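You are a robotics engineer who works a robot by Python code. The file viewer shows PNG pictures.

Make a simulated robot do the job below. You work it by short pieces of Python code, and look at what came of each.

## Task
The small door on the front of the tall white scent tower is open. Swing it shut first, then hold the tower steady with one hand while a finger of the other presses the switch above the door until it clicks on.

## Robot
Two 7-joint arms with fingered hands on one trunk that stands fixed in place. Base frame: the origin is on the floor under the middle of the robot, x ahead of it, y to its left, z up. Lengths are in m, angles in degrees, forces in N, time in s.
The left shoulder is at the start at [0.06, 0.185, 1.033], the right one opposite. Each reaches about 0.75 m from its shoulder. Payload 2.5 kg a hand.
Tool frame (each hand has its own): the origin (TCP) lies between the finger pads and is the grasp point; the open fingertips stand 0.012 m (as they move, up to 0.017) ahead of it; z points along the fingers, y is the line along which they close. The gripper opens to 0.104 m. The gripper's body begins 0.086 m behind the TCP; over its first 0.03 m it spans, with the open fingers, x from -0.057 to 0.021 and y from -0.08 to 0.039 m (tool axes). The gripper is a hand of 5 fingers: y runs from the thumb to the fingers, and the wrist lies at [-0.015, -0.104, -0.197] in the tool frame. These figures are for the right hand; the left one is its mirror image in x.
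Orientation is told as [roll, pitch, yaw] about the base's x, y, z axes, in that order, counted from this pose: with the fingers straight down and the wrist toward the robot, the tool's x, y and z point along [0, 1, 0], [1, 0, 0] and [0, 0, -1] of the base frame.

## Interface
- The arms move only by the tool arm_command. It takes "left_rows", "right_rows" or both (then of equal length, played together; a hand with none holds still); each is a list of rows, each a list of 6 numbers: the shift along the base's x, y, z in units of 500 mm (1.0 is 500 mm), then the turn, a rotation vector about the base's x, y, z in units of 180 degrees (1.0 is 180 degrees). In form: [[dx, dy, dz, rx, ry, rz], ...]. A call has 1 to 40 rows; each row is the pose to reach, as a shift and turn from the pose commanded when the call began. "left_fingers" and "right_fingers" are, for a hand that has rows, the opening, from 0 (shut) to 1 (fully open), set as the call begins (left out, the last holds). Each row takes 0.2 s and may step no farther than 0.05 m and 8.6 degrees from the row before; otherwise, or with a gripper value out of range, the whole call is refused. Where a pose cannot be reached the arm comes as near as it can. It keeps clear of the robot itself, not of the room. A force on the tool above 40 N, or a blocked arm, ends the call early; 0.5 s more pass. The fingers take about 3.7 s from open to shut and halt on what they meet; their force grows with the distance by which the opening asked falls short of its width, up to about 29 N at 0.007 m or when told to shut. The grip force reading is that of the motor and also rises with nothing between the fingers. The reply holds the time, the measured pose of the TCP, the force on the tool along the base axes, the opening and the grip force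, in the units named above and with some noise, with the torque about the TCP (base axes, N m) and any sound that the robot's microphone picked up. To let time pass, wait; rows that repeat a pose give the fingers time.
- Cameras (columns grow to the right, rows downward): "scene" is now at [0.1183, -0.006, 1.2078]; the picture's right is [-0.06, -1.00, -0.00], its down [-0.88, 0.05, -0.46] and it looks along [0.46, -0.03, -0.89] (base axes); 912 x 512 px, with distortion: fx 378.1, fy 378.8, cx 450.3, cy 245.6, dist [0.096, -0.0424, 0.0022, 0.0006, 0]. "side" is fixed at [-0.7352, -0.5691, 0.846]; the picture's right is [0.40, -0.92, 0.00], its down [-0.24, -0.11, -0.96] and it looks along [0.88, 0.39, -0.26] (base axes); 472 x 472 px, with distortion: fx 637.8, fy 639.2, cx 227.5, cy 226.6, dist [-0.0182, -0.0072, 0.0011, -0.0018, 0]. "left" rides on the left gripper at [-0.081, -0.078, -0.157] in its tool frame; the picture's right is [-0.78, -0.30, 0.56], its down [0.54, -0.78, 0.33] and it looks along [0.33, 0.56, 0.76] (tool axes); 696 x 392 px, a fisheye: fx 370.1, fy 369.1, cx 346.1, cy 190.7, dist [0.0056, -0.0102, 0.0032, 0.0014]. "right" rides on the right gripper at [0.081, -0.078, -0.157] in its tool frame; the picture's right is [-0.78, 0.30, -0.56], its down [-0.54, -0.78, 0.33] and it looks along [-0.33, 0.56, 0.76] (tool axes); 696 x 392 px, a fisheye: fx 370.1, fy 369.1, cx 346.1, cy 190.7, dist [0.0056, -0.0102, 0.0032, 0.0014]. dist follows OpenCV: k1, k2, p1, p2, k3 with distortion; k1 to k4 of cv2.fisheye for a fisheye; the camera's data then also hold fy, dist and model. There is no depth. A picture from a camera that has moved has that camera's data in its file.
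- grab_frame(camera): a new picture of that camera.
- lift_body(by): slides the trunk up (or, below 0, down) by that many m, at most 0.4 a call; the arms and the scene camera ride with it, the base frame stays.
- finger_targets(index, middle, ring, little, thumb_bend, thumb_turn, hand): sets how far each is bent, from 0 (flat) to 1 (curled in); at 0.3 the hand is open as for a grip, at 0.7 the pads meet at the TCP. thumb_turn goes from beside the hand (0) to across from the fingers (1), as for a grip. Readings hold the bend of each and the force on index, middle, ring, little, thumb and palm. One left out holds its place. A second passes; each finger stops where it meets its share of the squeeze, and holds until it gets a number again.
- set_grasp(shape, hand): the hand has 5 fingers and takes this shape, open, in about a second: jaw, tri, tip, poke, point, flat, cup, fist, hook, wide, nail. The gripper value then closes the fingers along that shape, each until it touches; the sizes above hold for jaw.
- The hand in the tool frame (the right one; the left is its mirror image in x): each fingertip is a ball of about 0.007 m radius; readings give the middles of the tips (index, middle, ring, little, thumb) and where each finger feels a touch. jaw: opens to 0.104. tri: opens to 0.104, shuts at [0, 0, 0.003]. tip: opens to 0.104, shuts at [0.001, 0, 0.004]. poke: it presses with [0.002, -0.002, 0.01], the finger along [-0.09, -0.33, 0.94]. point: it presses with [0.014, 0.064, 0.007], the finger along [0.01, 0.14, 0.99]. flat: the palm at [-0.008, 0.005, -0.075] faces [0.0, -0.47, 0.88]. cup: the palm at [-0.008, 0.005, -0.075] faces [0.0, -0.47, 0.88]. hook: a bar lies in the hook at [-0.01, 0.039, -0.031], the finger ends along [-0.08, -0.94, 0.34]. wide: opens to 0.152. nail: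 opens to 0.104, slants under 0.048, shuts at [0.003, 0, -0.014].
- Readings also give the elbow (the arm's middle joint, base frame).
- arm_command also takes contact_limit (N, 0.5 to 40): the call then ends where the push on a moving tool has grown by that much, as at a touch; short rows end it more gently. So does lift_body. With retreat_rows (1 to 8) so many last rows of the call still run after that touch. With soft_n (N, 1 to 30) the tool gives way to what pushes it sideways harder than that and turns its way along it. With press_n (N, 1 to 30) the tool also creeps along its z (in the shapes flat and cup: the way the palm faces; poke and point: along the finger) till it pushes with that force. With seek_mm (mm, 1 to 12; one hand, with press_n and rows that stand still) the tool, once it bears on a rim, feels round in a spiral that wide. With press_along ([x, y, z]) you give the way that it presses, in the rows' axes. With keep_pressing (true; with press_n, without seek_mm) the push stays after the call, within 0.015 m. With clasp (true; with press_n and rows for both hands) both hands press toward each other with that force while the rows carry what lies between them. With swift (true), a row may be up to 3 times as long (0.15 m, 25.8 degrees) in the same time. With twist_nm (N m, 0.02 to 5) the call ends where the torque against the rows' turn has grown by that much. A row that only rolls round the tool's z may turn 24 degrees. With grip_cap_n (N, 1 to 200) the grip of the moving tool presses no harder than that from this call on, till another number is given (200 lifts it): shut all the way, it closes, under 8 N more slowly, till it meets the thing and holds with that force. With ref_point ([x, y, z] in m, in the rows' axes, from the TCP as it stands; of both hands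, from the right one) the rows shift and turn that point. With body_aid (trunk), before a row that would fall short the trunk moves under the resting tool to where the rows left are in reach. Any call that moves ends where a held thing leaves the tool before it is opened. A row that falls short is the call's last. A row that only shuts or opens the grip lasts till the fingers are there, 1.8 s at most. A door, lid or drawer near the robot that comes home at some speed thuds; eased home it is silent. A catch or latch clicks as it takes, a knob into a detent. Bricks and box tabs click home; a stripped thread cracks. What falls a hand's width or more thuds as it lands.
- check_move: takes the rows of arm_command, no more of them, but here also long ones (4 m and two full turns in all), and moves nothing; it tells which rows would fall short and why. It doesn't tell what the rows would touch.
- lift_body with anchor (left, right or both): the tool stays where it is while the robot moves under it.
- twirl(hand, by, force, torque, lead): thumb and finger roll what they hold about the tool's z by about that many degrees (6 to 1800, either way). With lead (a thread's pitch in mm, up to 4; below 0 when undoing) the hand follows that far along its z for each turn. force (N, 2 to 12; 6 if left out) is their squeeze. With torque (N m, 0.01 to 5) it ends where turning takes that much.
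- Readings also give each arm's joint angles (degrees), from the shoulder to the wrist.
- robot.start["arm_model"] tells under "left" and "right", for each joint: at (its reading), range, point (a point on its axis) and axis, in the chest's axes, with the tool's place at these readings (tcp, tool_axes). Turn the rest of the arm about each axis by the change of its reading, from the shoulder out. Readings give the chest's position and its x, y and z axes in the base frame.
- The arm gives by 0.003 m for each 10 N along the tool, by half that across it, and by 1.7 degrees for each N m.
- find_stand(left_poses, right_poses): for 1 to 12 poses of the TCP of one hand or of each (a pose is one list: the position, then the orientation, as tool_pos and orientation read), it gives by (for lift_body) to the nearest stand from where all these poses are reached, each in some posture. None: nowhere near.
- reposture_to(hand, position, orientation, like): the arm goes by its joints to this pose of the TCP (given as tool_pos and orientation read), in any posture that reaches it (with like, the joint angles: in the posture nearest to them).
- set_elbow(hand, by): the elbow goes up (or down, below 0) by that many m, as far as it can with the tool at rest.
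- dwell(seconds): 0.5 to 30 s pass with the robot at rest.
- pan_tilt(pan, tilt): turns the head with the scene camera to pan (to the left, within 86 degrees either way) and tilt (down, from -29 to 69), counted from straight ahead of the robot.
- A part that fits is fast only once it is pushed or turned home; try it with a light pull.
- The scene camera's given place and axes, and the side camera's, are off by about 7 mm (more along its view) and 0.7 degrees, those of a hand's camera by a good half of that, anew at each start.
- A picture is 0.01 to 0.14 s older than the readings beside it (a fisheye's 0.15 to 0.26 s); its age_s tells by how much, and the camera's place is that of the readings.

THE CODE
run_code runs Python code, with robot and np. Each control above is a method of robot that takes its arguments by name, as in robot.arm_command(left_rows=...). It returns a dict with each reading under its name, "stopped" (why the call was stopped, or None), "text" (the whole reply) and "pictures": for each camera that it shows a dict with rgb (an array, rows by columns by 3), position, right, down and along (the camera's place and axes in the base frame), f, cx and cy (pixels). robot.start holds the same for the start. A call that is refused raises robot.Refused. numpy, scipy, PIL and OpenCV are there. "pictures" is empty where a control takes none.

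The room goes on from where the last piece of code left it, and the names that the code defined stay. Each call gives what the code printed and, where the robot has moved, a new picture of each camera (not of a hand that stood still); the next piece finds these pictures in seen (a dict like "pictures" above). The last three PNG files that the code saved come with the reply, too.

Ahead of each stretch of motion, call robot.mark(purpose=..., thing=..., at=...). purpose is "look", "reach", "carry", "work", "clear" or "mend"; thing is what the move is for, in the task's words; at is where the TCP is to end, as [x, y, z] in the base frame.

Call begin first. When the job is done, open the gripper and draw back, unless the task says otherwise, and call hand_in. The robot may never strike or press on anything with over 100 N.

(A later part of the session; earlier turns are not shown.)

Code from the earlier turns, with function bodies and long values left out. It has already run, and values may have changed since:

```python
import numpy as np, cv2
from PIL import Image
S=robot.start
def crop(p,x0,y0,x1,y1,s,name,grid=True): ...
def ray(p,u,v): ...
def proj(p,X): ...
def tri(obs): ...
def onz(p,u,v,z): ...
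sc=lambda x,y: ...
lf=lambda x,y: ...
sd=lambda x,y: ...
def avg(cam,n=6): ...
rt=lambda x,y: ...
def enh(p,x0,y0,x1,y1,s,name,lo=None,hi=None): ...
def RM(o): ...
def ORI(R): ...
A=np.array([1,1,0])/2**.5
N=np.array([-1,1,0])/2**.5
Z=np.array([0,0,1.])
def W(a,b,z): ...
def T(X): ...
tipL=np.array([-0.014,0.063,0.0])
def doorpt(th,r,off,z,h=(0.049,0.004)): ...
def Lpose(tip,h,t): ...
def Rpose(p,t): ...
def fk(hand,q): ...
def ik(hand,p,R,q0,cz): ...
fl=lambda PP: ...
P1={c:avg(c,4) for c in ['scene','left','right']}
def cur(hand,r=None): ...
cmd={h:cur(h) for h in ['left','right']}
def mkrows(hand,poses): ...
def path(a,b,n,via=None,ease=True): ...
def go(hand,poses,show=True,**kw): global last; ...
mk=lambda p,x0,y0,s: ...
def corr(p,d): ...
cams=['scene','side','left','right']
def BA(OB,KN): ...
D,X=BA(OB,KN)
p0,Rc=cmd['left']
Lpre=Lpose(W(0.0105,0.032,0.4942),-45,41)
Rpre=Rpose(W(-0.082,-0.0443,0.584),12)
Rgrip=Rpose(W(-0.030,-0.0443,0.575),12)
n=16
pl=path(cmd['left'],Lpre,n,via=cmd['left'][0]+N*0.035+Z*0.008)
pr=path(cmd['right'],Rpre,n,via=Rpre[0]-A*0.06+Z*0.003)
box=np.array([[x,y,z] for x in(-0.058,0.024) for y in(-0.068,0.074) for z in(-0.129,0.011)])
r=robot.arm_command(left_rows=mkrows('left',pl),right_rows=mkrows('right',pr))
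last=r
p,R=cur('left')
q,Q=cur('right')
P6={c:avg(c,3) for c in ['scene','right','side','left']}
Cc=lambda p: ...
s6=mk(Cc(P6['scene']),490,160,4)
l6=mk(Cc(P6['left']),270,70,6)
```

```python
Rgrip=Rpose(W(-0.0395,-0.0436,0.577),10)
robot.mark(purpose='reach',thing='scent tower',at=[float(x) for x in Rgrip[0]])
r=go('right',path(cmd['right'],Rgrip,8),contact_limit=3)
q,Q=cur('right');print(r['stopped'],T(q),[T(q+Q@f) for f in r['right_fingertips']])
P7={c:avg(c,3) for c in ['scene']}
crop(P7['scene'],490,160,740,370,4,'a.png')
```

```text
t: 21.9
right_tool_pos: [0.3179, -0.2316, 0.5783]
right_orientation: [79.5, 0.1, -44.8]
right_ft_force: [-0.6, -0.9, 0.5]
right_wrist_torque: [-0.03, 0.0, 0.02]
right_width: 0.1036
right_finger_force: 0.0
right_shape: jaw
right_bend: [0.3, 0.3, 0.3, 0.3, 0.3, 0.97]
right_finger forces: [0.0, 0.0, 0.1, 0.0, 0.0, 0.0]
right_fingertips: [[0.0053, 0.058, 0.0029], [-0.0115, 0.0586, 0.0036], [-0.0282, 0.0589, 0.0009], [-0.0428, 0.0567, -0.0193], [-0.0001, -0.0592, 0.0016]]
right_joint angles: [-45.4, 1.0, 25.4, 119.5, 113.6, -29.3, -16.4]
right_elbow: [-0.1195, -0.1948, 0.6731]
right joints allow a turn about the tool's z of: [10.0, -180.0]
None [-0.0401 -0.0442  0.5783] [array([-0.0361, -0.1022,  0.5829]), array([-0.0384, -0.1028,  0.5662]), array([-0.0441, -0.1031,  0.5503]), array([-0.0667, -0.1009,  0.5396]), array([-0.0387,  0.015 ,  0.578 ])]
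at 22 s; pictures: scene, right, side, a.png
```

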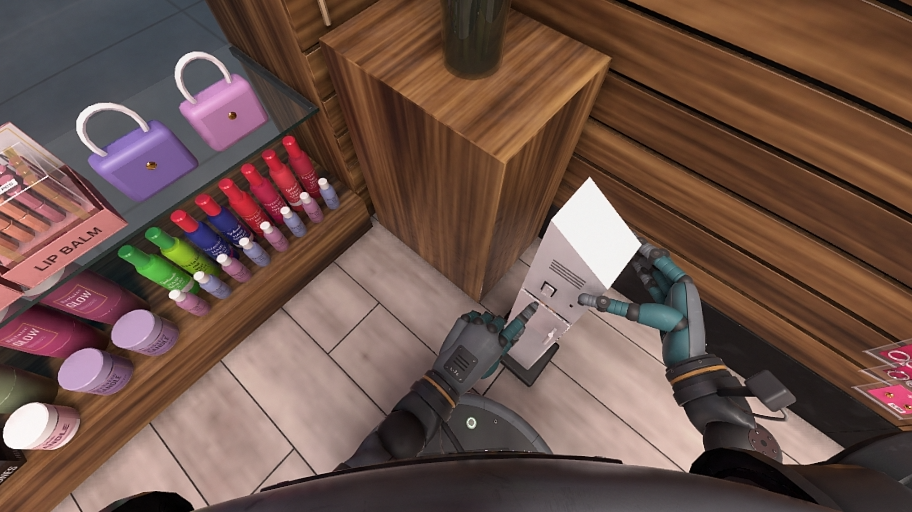

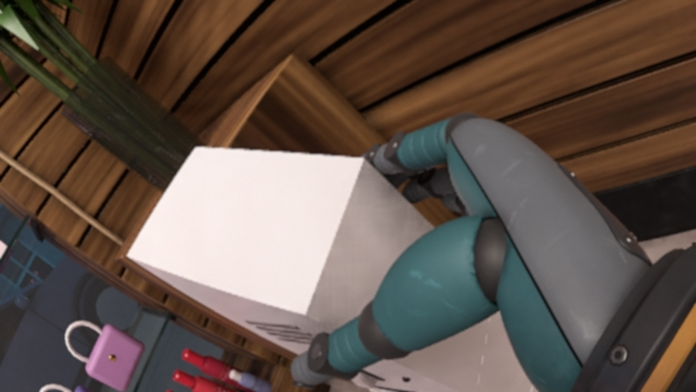

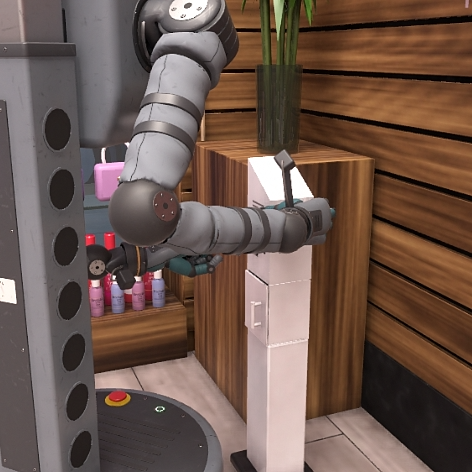

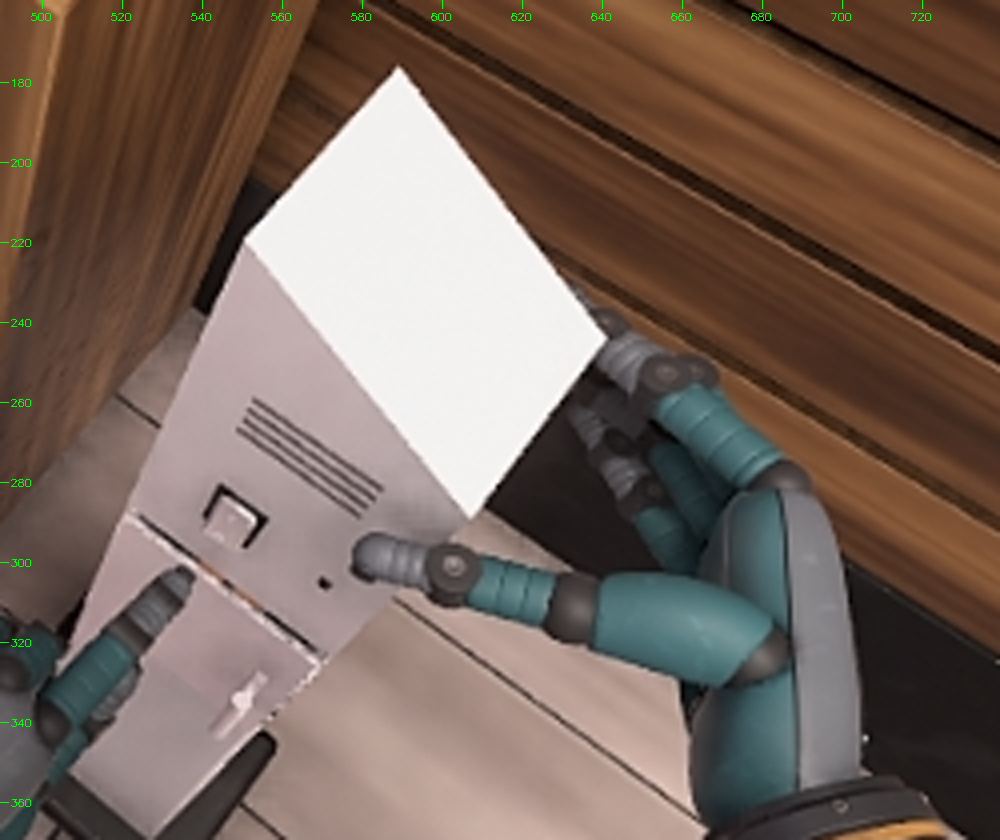

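```python
robot.mark(purpose='work',thing='scent tower',at=[float(x) for x in Rgrip[0]])
r=go('right',[cmd['right']]*3,right_fingers=0.68,grip_cap_n=14)
q,Q=cur('right');print(r['stopped'],T(q),[T(q+Q@f) for f in r['right_fingertips']])
P8={c:avg(c,3) for c in ['scene','left']}
crop(P8['scene'],490,160,740,370,4,'a.png')
crop(P8['left'],270,70,430,230,6,'b.png')
p,R=cur('left');print(T(p+R@tipL))
```

```text
t: 23.9
right_tool_pos: [0.3175, -0.2311, 0.5783]
right_orientation: [79.5, 0.0, -45.1]
right_ft_force: [1.2, -2.3, -1.6]
right_mean force: [0.73, -1.11, 0.18]
right_wrist_torque: [0.02, 0.02, 0.05]
right_width: 0.0831
right_finger_force: 13.9
right_shape: jaw
right_bend: [0.38, 0.38, 0.38, 0.41, 0.39, 0.99]
right_finger forces: [8.9, 2.9, 2.5, 0.1, 11.6, 0.0]
right_fingertips: [[0.0063, 0.0487, 0.004], [-0.0108, 0.0495, 0.0042], [-0.0281, 0.0489, -0.0001], [-0.0438, 0.0472, -0.014], [-0.0005, -0.0463, 0.0042]]
right_touch: [[0.0057, 0.0435, 0.0033], [-0.0113, 0.0445, 0.0037], [-0.0283, 0.0444, 0.0], -, [0.0006, -0.0413, -0.0002]]
right_joint angles: [-45.7, 0.9, 25.2, 119.8, 113.4, -29.0, -16.3]
right_elbow: [-0.1199, -0.1975, 0.6751]
right joints allow a turn about the tool's z of: [10.0, -180.0]
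None [-0.04   -0.0436  0.5783] [array([-0.035 , -0.0923,  0.5838]), array([-0.0379, -0.0931,  0.5669]), array([-0.0453, -0.0924,  0.5507]), array([-0.0619, -0.0907,  0.5378]), array([-0.0359,  0.0027,  0.577 ])]
[0.0104 0.0301 0.4917]
at 24 s; pictures: scene, right, side, a.png, b.png
```

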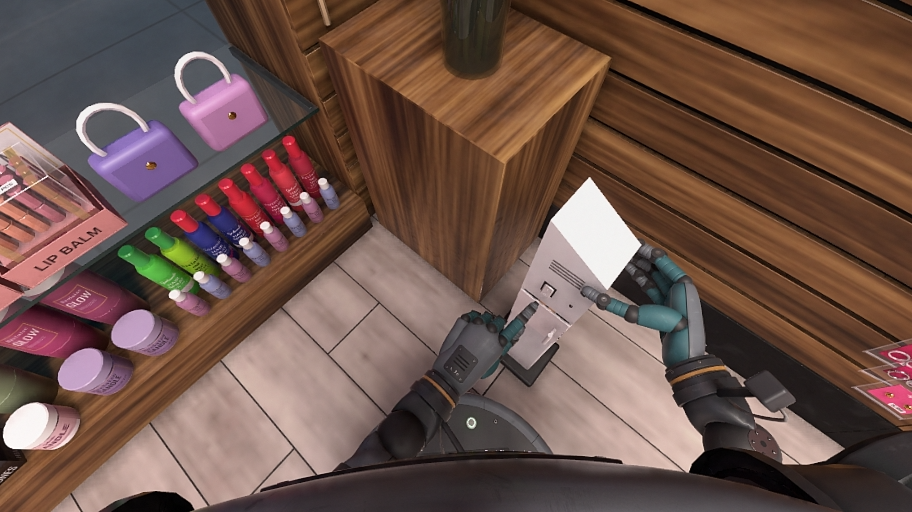

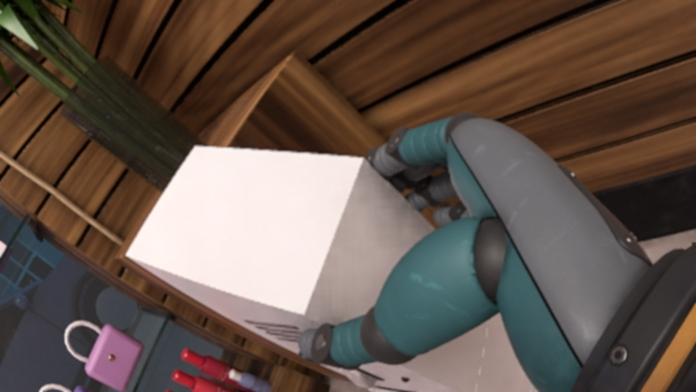

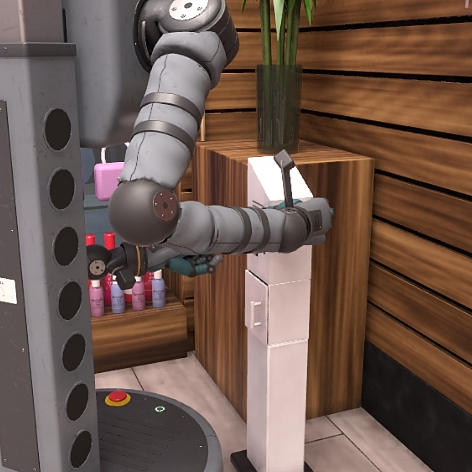

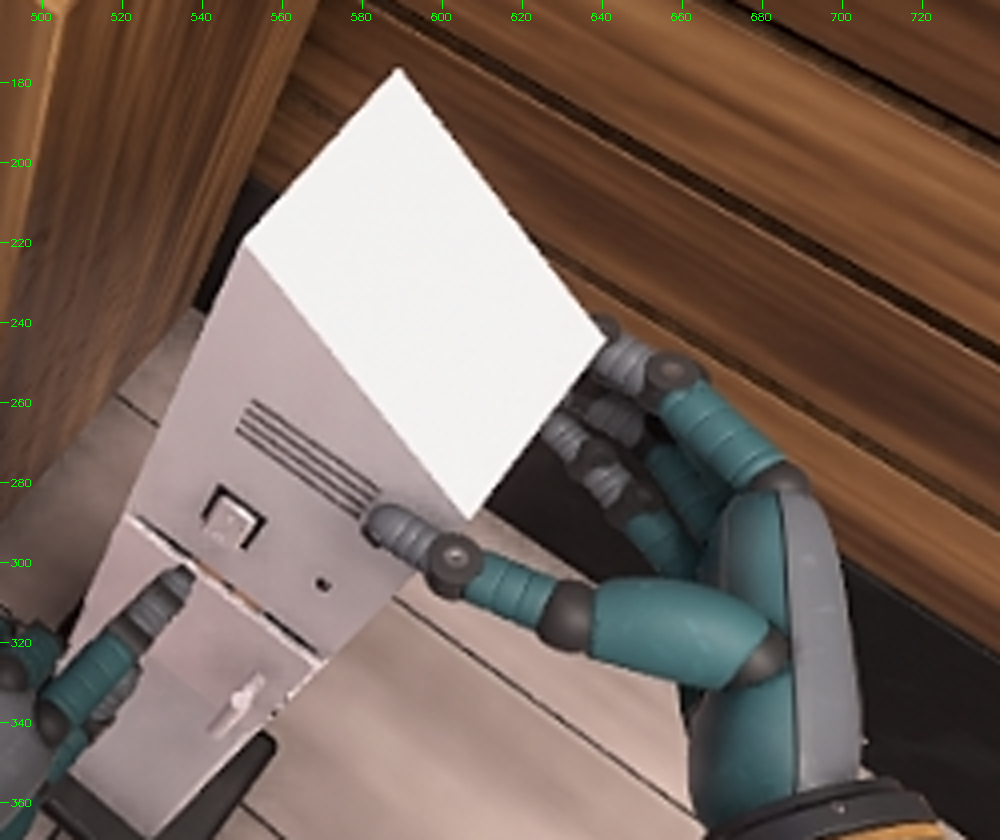

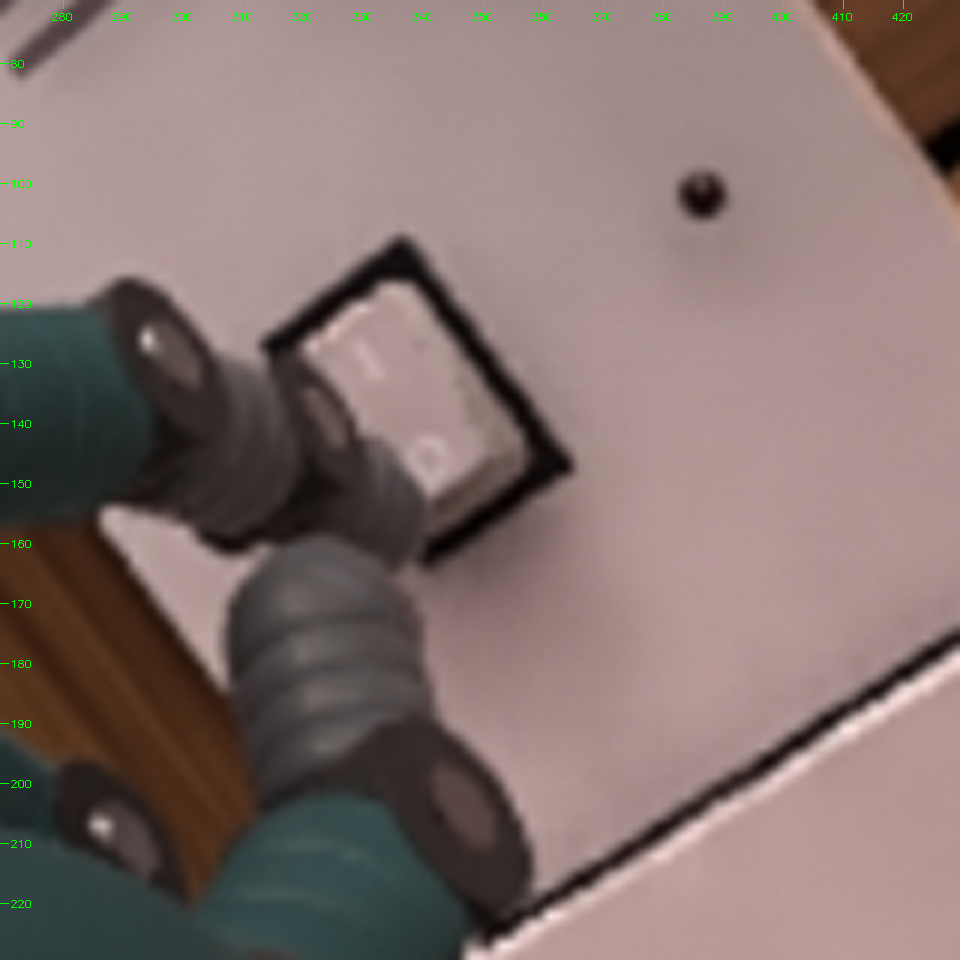

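```python
p0,Rc=cmd['left']
b0=0.0305
pp=[(p0-N*(b0-b)+Z*dz+A*dz*0.1,Rc) for b,dz in [(0.0275,0.001),(0.0235,0.002),(0.020,0.0024),(0.0175,0.0024),(0.016,0.0024)]+[(b,0.0024) for b in np.arange(0.015,0.0075,-0.001)]]
robot.mark(purpose='work',thing='switch above the door',at=[float(x) for x in pp[-1][0]])
r=go('left',pp,show=False,contact_limit=10);print(r['text'])
p,R=cur('left');print(T(p+R@tipL),T(p+R@r['left_fingertips'][0]))
P9={c:avg(c,3) for c in ['scene','left','right']}
crop(P9['scene'],500,250,620,360,8,'a.png')
crop(P9['left'],270,70,430,230,6,'b.png')
```

```text
t: 27.0
left_tool_pos: [0.2959, -0.1166, 0.4492]
left_orientation: [-0.1, -48.9, -45.0]
left_ft_force: [-1.8, 0.9, -0.3]
left_wrist_torque: [-0.02, -0.06, -0.01]
left_width: 0.096
left_finger_force: 0.0
left_shape: point
left_bend: [0.3, 1.0, 1.0, 1.0, 0.99, 0.87]
left_finger forces: [1.8, 0.0, 0.0, 0.0, 0.0, 0.0]
left_fingertips: [[-0.0141, 0.0608, 0.0008], [0.0106, -0.0075, -0.0576], [0.0252, -0.0092, -0.0625], [0.037, -0.0097, -0.0661], [-0.0185, 0.0312, -0.0271]]
left_touch: [[-0.0099, 0.0669, 0.0057], -, -, -, -]
left_joint angles: [-18.1, 8.2, -41.9, 86.9, -7.7, 17.7, 1.0]
left_elbow: [-0.0098, 0.2087, 0.6094]
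right_tool_pos: [0.3175, -0.2314, 0.5784]
right_orientation: [79.5, 0.0, -44.9]
right_ft_force: [1.9, -3.8, -0.3]
right_wrist_torque: [0.01, -0.02, 0.03]
right_width: 0.0855
right_finger_force: 14.0
right_shape: jaw
right_bend: [0.37, 0.37, 0.38, 0.41, 0.38, 0.99]
right_finger forces: [9.8, 2.9, 2.1, 0.0, 11.2, 0.0]
right_fingertips: [[0.0065, 0.0495, 0.0045], [-0.0119, 0.05, 0.0041], [-0.027, 0.0491, -0.0001], [-0.0438, 0.0472, -0.014], [-0.0005, -0.0463, 0.0042]]
right_touch: [[0.007, 0.0438, -0.0138], [-0.0108, 0.0438, 0.0048], [-0.0263, 0.0443, 0.0007], -, [-0.0003, -0.0415, -0.0003]]
right_joint angles: [-45.6, 1.0, 25.3, 119.7, 113.5, -29.2, -16.3]
right_elbow: [-0.1199, -0.1975, 0.6751]
left joints allow a turn about the tool's z of: [130.0, -20.0]
trunk travel left (down, up): [-0.428, 0.422]
chest position: [-0.0004, -0.0012, 0.8736]
chest axes: [[1.0, 0.0, -0.0005], [0.0, 1.0, 0.0012], [0.0005, -0.0012, 1.0]]
head pan, tilt: [-3.5, 62.3]
[0.0117 0.0113 0.4967] [0.0116 0.0121 0.4945]
at 27 s; pictures: scene, left, side, a.png, b.png
```

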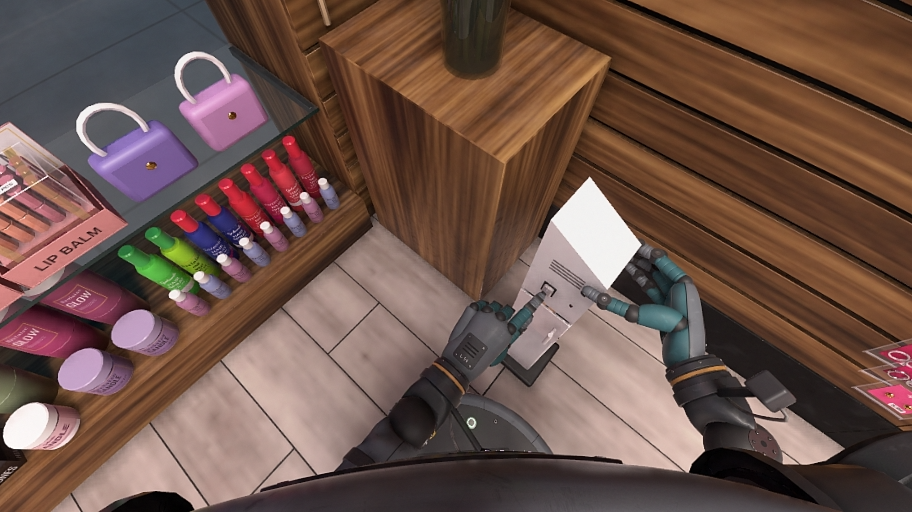

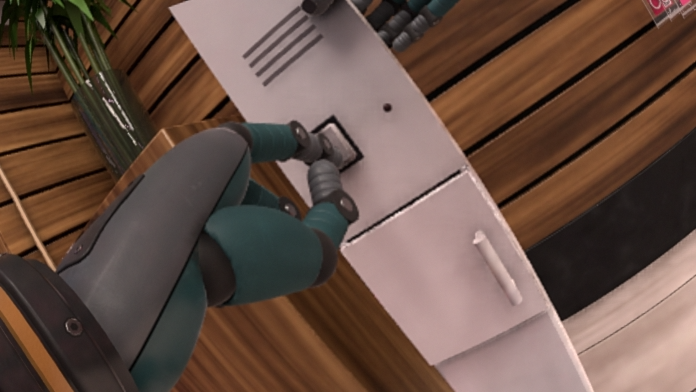

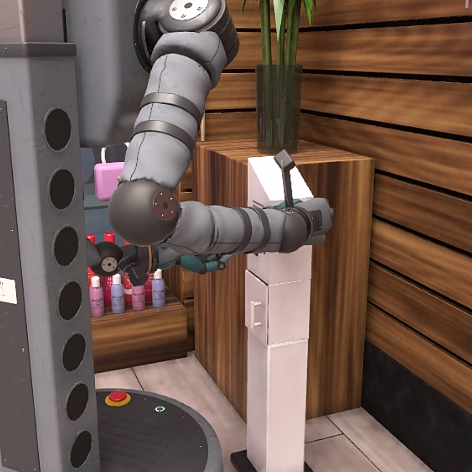

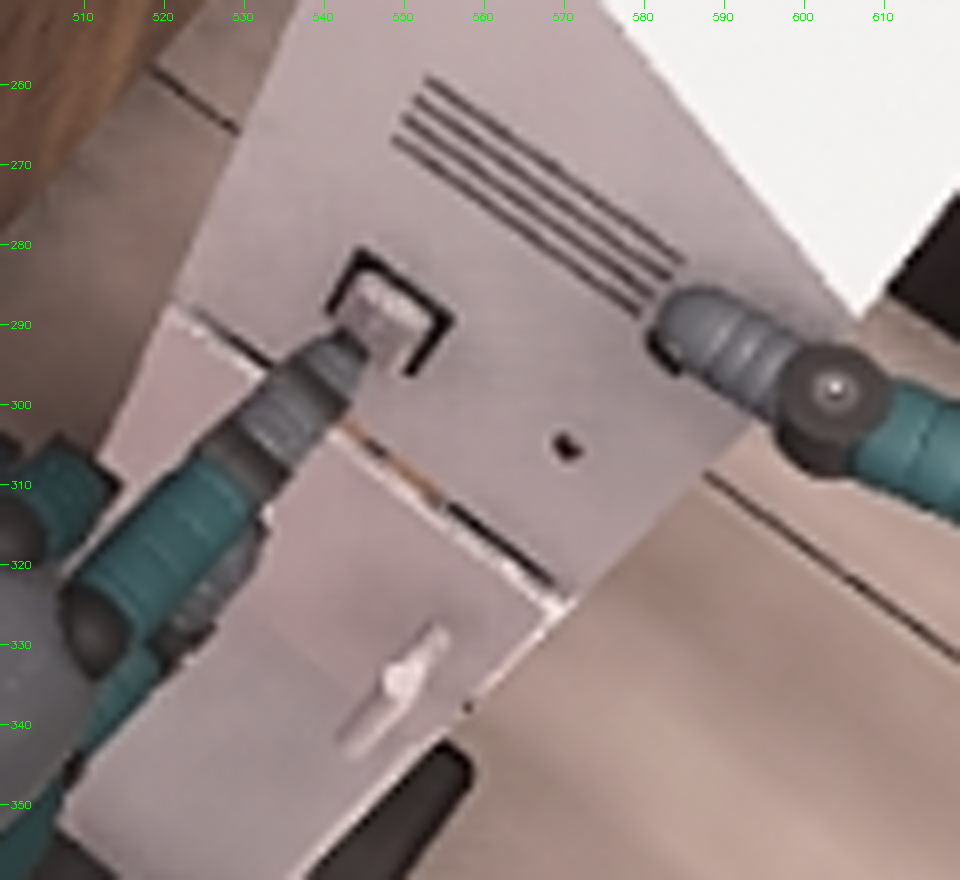

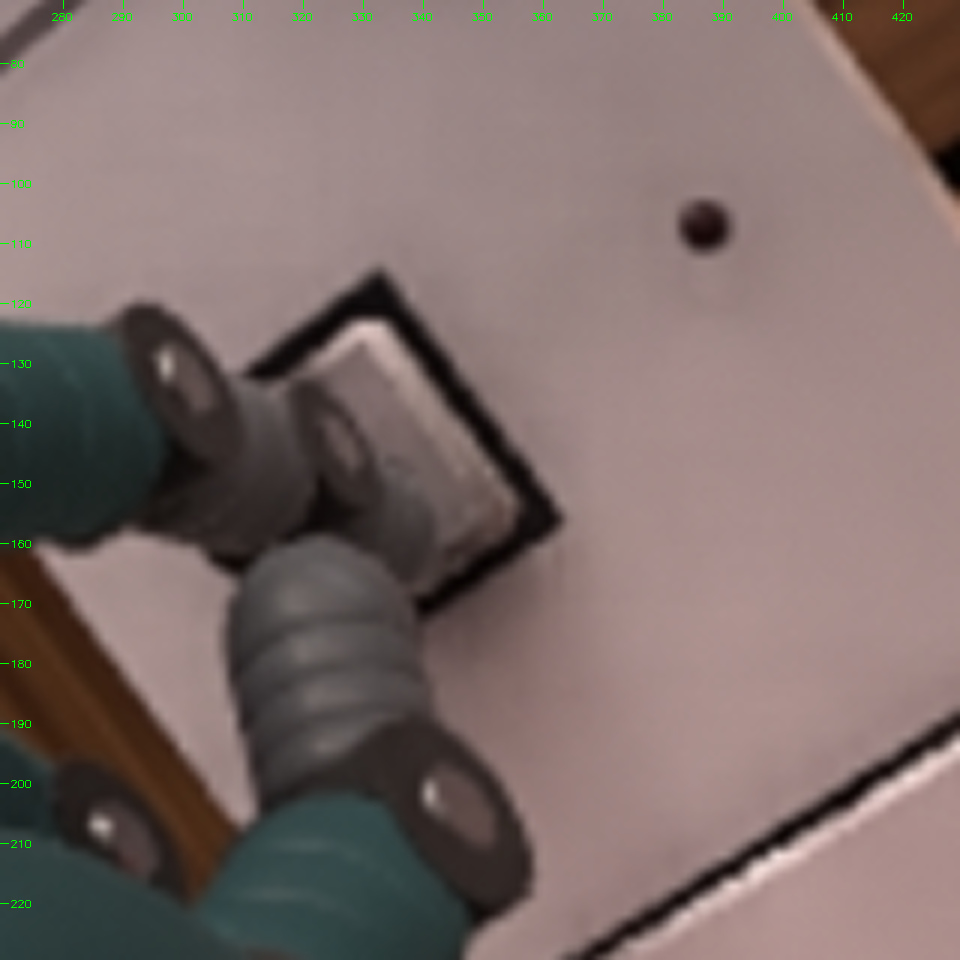

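```python
p0,Rc=cmd['left']
pp=[(p0-N*d,Rc) for d in [0.001,0.002,0.003,0.004]]
r=go('left',pp,show=False,contact_limit=7);print(r['text'])
p,R=cur('left');print(T(p+R@tipL),T(p+R@r['left_fingertips'][0]))
P10={c:avg(c,3) for c in ['scene','left','right']}
crop(P10['scene'],500,250,620,360,8,'a.png')
crop(P10['left'],270,70,430,230,6,'b.png')
```

```text
t: 28.6
left_tool_pos: [0.2964, -0.1168, 0.4486]
left_orientation: [0.1, -49.1, -45.1]
left_ft_force: [-2.1, 3.0, -1.4]
left_wrist_torque: [-0.12, -0.05, -0.01]
left_width: 0.0
left_finger_force: 0.0
left_shape: point
left_bend: [0.28, 1.0, 1.0, 1.0, 0.99, 0.87]
left_finger forces: [4.2, 0.1, 0.0, 0.0, 0.0, 0.0]
left_fingertips: [[-0.0135, 0.0635, -0.0001], [0.0106, -0.0075, -0.0576], [0.0252, -0.0092, -0.0625], [0.037, -0.0097, -0.0661], [-0.0185, 0.0312, -0.0271]]
left_touch: [[-0.0098, 0.0693, 0.0056], -, -, -, -]
left_joint angles: [-17.8, 8.1, -41.9, 86.3, -7.6, 18.3, 1.1]
left_elbow: [-0.0092, 0.2095, 0.6129]
right_tool_pos: [0.3178, -0.2316, 0.5783]
right_orientation: [79.5, -0.1, -45.0]
right_ft_force: [0.4, -2.7, 0.1]
right_wrist_torque: [-0.06, 0.01, -0.06]
right_width: 0.0832
right_finger_force: 13.8
right_shape: jaw
right_bend: [0.37, 0.38, 0.38, 0.41, 0.39, 0.99]
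right_finger forces: [9.1, 2.4, 2.1, 0.0, 11.3, 0.0]
right_fingertips: [[0.0061, 0.049, 0.0039], [-0.0112, 0.0489, 0.0039], [-0.0275, 0.0492, 0.0019], [-0.0438, 0.0472, -0.014], [0.0003, -0.0471, 0.0036]]
right_touch: [[0.0065, 0.0434, -0.014], [-0.0115, 0.0441, 0.0042], [-0.0276, 0.0437, 0.0007], -, [0.0004, -0.0412, 0.0013]]
right_joint angles: [-45.5, 0.9, 25.4, 119.6, 113.5, -29.2, -16.5]
right_elbow: [-0.1224, -0.1991, 0.6711]
left joints allow a turn about the tool's z of: [130.0, -20.0]
trunk travel left (down, up): [-0.429, 0.421]
chest position: [-0.0006, -0.0009, 0.8736]
chest axes: [[1.0, 0.0, -0.0003], [0.0, 1.0, 0.0008], [0.0003, -0.0008, 1.0]]
head pan, tilt: [-3.5, 62.3]
heard: click
stopped in row 4 (left hand): the force on the tool changed by as much as was asked; the commanded pose now lies on the row's line, as far along as the tool got
[0.0118 0.0109 0.4962] [0.0123 0.0107 0.4966]
at 29 s; pictures: scene, left, side, a.png, b.png
```

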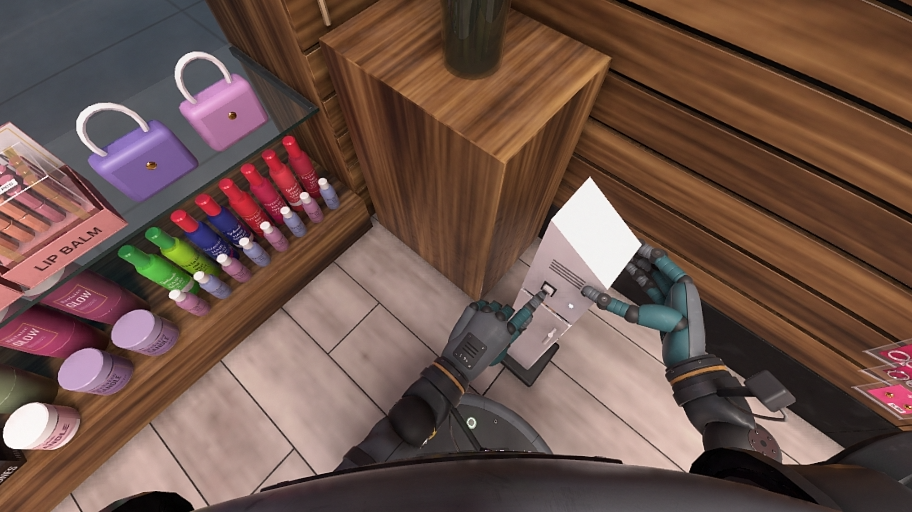

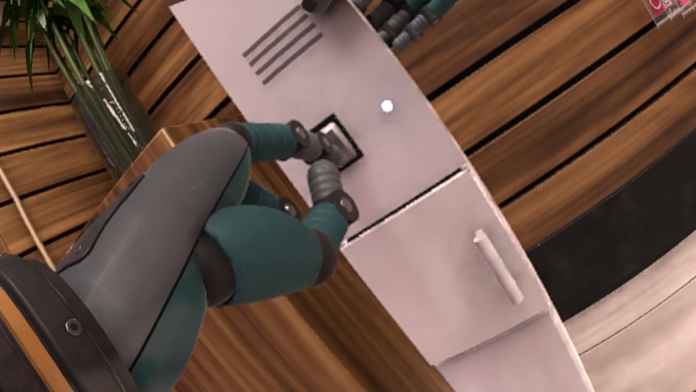

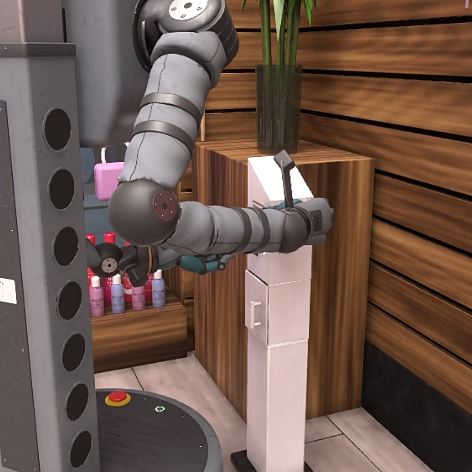

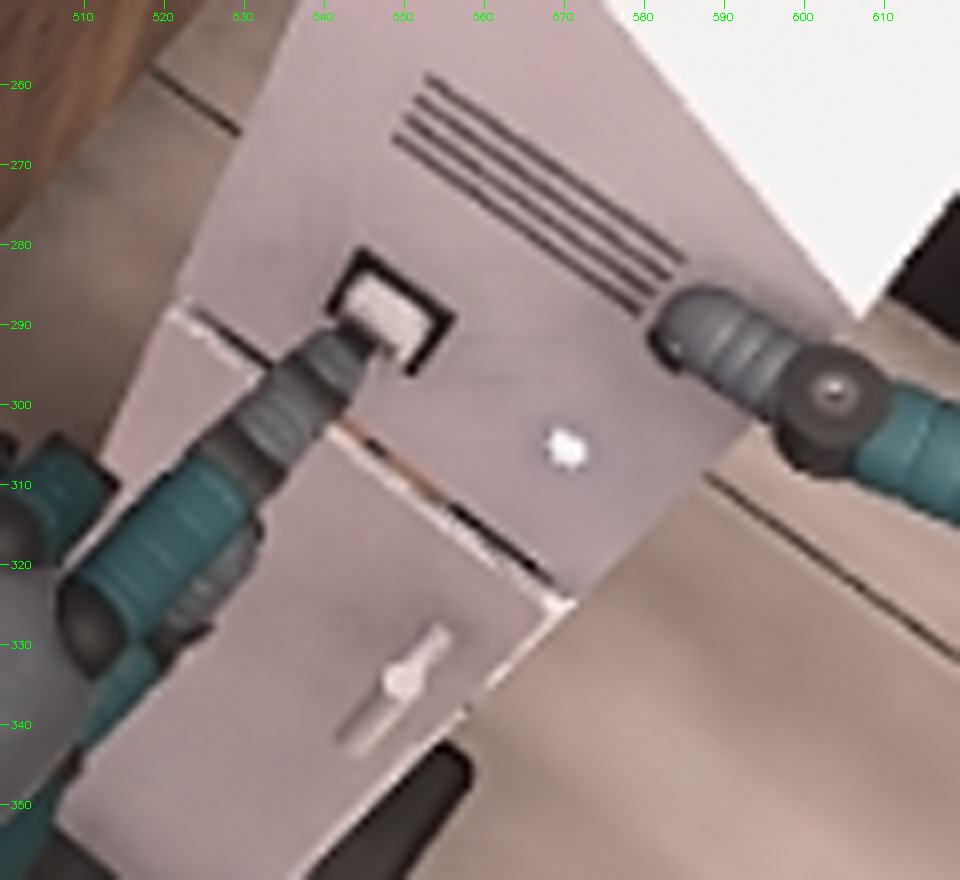

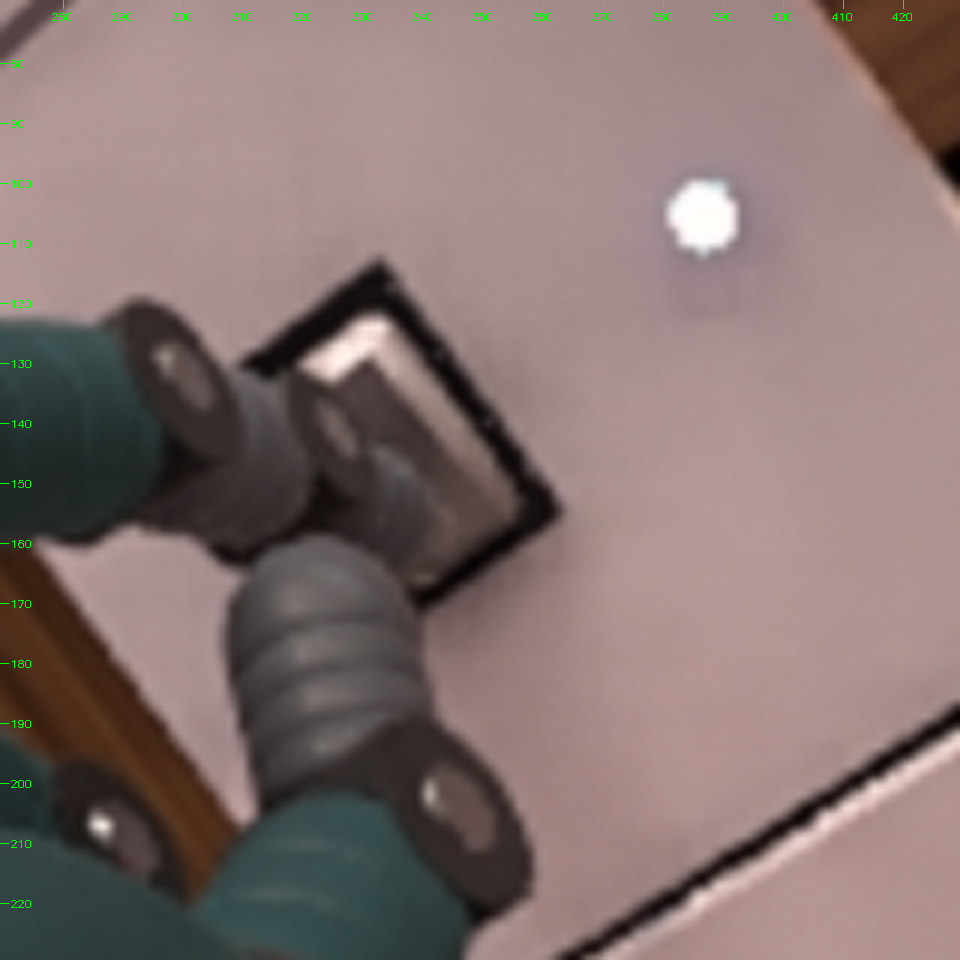

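```python
p0,Rc=cmd['left']
Lend=(p0+N*0.13+A*0.05+Z*0.0,Rc)
pp=path(cmd['left'],Lend,9,via=p0+N*0.07)
print(robot.check_move(left_rows=mkrows('left',pp))['text'])
robot.mark(purpose='clear',thing='switch above the door',at=[float(x) for x in Lend[0]])
r=go('left',pp)
q0,Qc=cmd['right']
Rend=(q0-A*0.125-N*0.03+Z*0.02,Qc)
pr=path(cmd['right'],Rend,10,via=q0-A*0.075+Z*0.008)
print(robot.check_move(right_rows=mkrows('right',pr))['text'])
```

```text
every row is in reach
left fingertips at the last pose, as now bent (base frame): [[0.259, -0.03, 0.496], [0.213, 0.051, 0.481], [0.22, 0.065, 0.483], [0.226, 0.076, 0.484], [0.227, -0.003, 0.49]]
t: 30.9
left_tool_pos: [0.2409, 0.0084, 0.4488]
left_orientation: [0.0, -48.9, -45.1]
left_ft_force: [-0.3, -0.3, 0.5]
left_wrist_torque: [-0.04, -0.01, 0.02]
left_width: 0.0963
left_finger_force: 0.1
left_shape: point
left_bend: [0.29, 1.0, 1.0, 1.0, 0.99, 0.87]
left_finger forces: [0.0, 0.0, 0.1, 0.0, 0.1, 0.0]
left_fingertips: [[-0.0142, 0.0615, -0.0002], [0.0106, -0.0075, -0.0576], [0.0252, -0.0092, -0.0625], [0.037, -0.0097, -0.0661], [-0.0185, 0.0312, -0.0271]]
left_joint angles: [-31.4, 28.8, -34.3, 97.3, -3.2, 30.2, 5.3]
left_elbow: [-0.0525, 0.3024, 0.6574]
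left joints allow a turn about the tool's z of: [90.0, -70.0]
every row is in reach
right fingertips at the last pose, as now bent (base frame): [[0.29, -0.371, 0.604], [0.287, -0.374, 0.587], [0.282, -0.379, 0.571], [0.269, -0.389, 0.559], [0.221, -0.306, 0.598]]
at 31 s; pictures: scene, left, side
```

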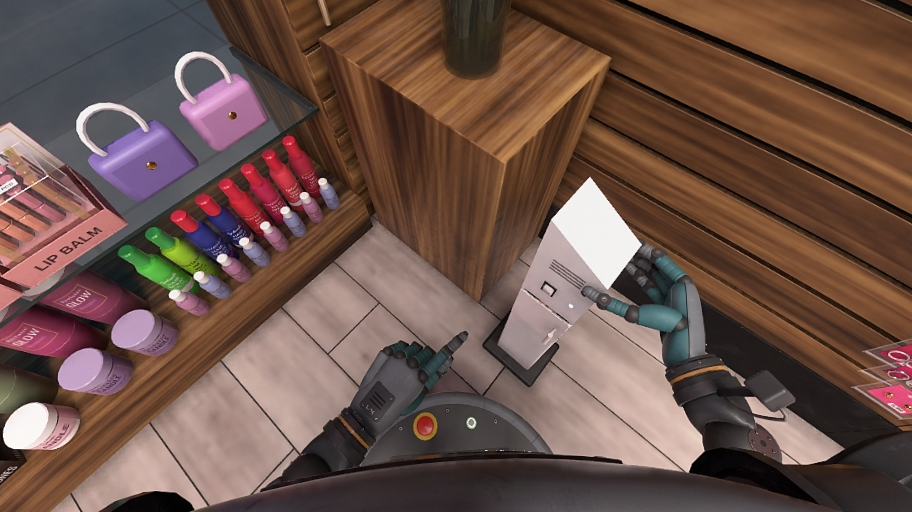

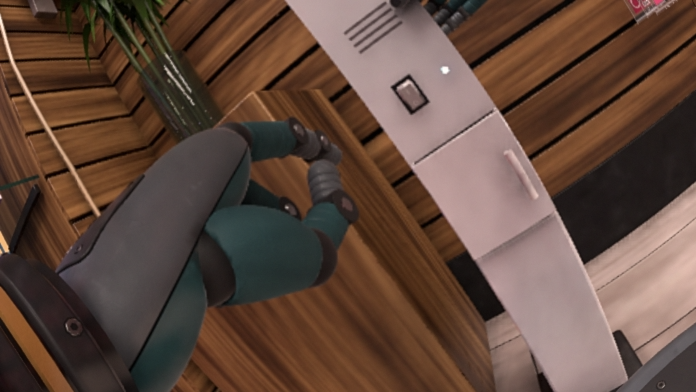

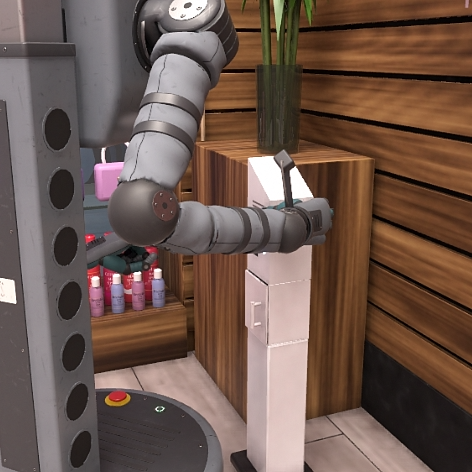

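```python
robot.mark(purpose='clear',thing='scent tower',at=[float(x) for x in Rend[0]])
r=go('right',[cmd['right']],right_fingers=1.0,show=False)
print(r['stopped'],r['right_width'],r['right_finger forces'])
if r['right_width']>0.1 and max(r['right_finger forces'])<0.5:
    r=go('right',pr)
PF={c:avg(c,3) for c in ['scene','left','side']}
crop(PF['left'],340,20,600,290,4,'a.png')
Image.fromarray(cv2.resize(np.hstack([P1['scene']['rgb'][165:395,470:655],PF['scene']['rgb'][165:395,470:655]]),None,fx=3,fy=3,interpolation=cv2.INTER_CUBIC)).save('b.png')
crop(PF['side'],200,230,320,360,8,'c.png')
```

```text
None 0.1009 [1.8, 0.0, 0.0, 0.0, 0.0, 0.1]
at 33 s; pictures: scene, right, side, a.png, b.png, c.png
```

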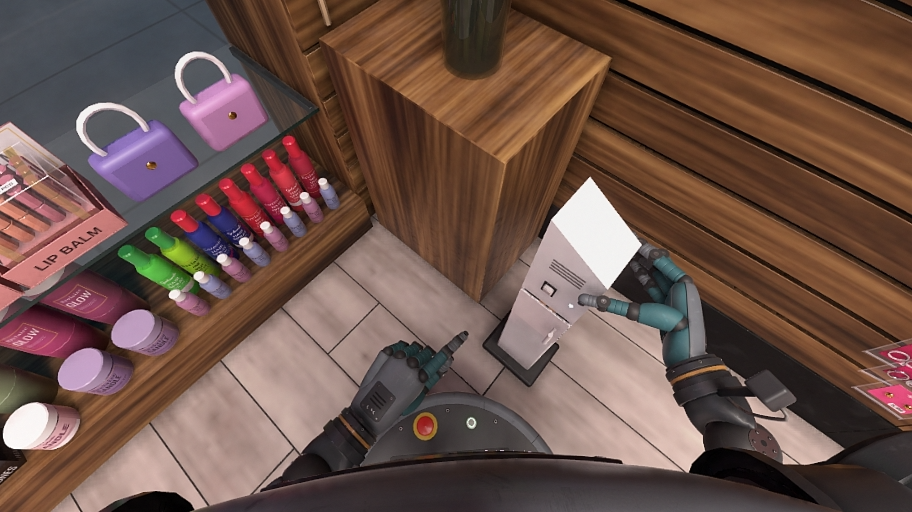

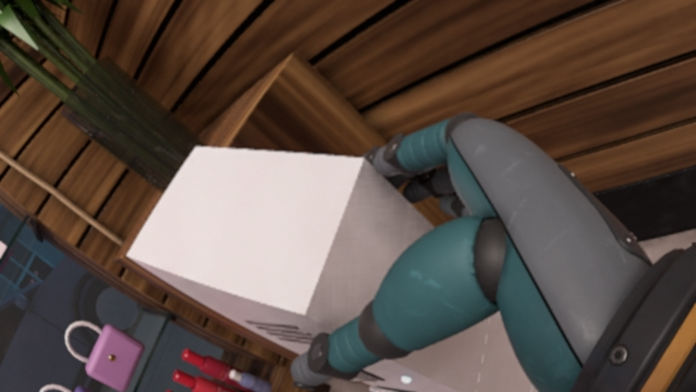

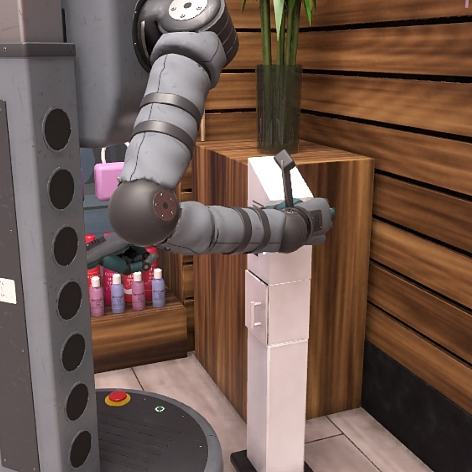

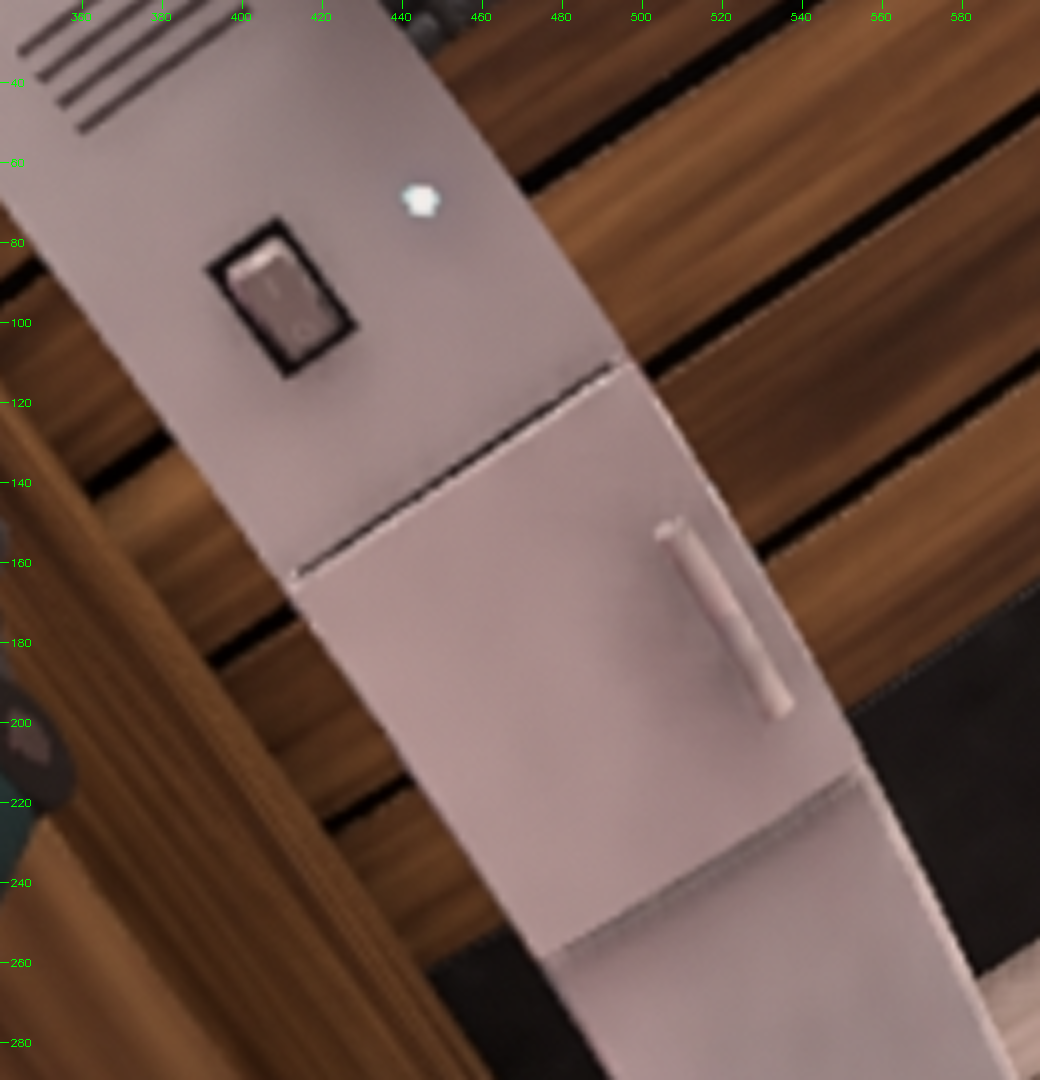

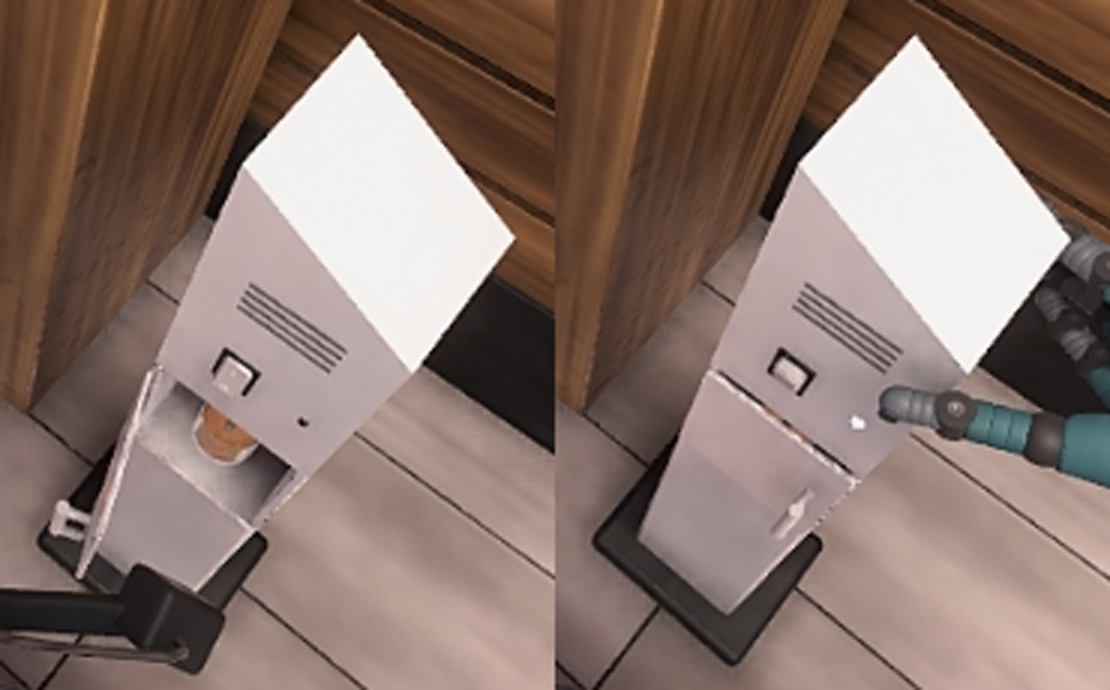

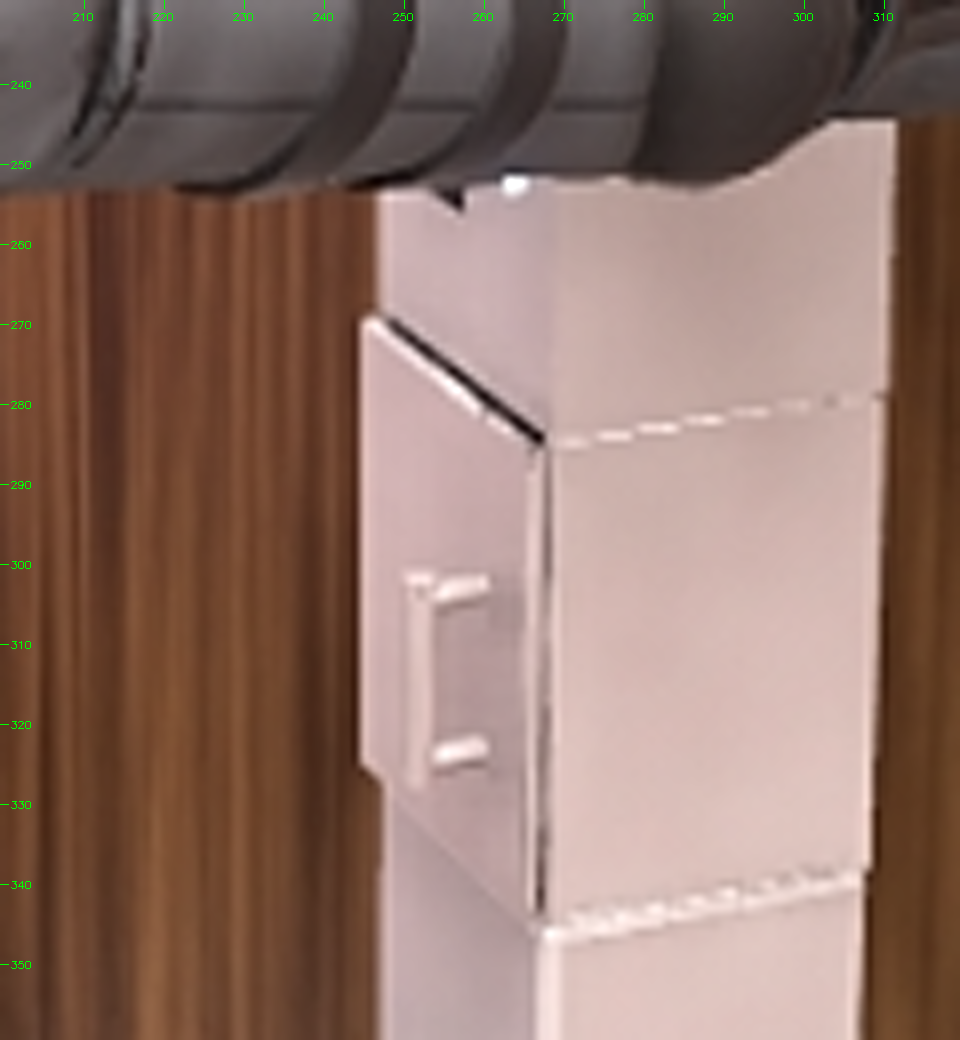

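```python
print(last.get('right_touch'))
q0,Qc=cmd['right']
pr=[(q0-A*a-N*b+Z*z,Qc) for a,b,z in [(0.002,0.0015,0),(0.007,0.0025,0.001),(0.016,0.003,0.002),(0.029,0.004,0.004),(0.046,0.007,0.007),(0.066,0.012,0.01),(0.086,0.018,0.013),(0.104,0.024,0.016),(0.118,0.028,0.019),(0.125,0.03,0.02)]]
robot.mark(purpose='clear',thing='scent tower',at=[float(x) for x in pr[-1][0]])
r=go('right',pr)
PF={c:avg(c,3) for c in ['scene','left','side']}
crop(PF['left'],340,20,600,290,4,'a.png')
Image.fromarray(cv2.resize(np.hstack([P1['scene']['rgb'][165:395,470:655],PF['scene']['rgb'][165:395,470:655]]),None,fx=3,fy=3,interpolation=cv2.INTER_CUBIC)).save('b.png')
```

```text
[[0.0078, 0.0441, -0.014], None, None, None, None]
t: 35.6
right_tool_pos: [0.2501, -0.3398, 0.5987]
right_orientation: [79.6, -0.2, -44.9]
right_ft_force: [0.4, 0.1, -0.7]
right_wrist_torque: [0.01, 0.0, 0.01]
right_width: 0.102
right_finger_force: 0.0
right_shape: jaw
right_bend: [0.32, 0.3, 0.3, 0.33, 0.31, 0.97]
right_finger forces: [0.0, 0.0, 0.0, 0.0, 0.0, 0.0]
right_fingertips: [[0.006, 0.0545, 0.0036], [-0.012, 0.059, 0.004], [-0.0275, 0.0603, -0.0003], [-0.0434, 0.0539, -0.018], [-0.0002, -0.0598, 0.0022]]
right_joint angles: [-50.1, 6.9, 47.5, 109.2, 129.7, -49.0, -16.5]
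right_elbow: [-0.1347, -0.2309, 0.69]
right joints allow a turn about the tool's z of: [200.0, -140.0]
at 36 s; pictures: scene, right, side, a.png, b.png
```

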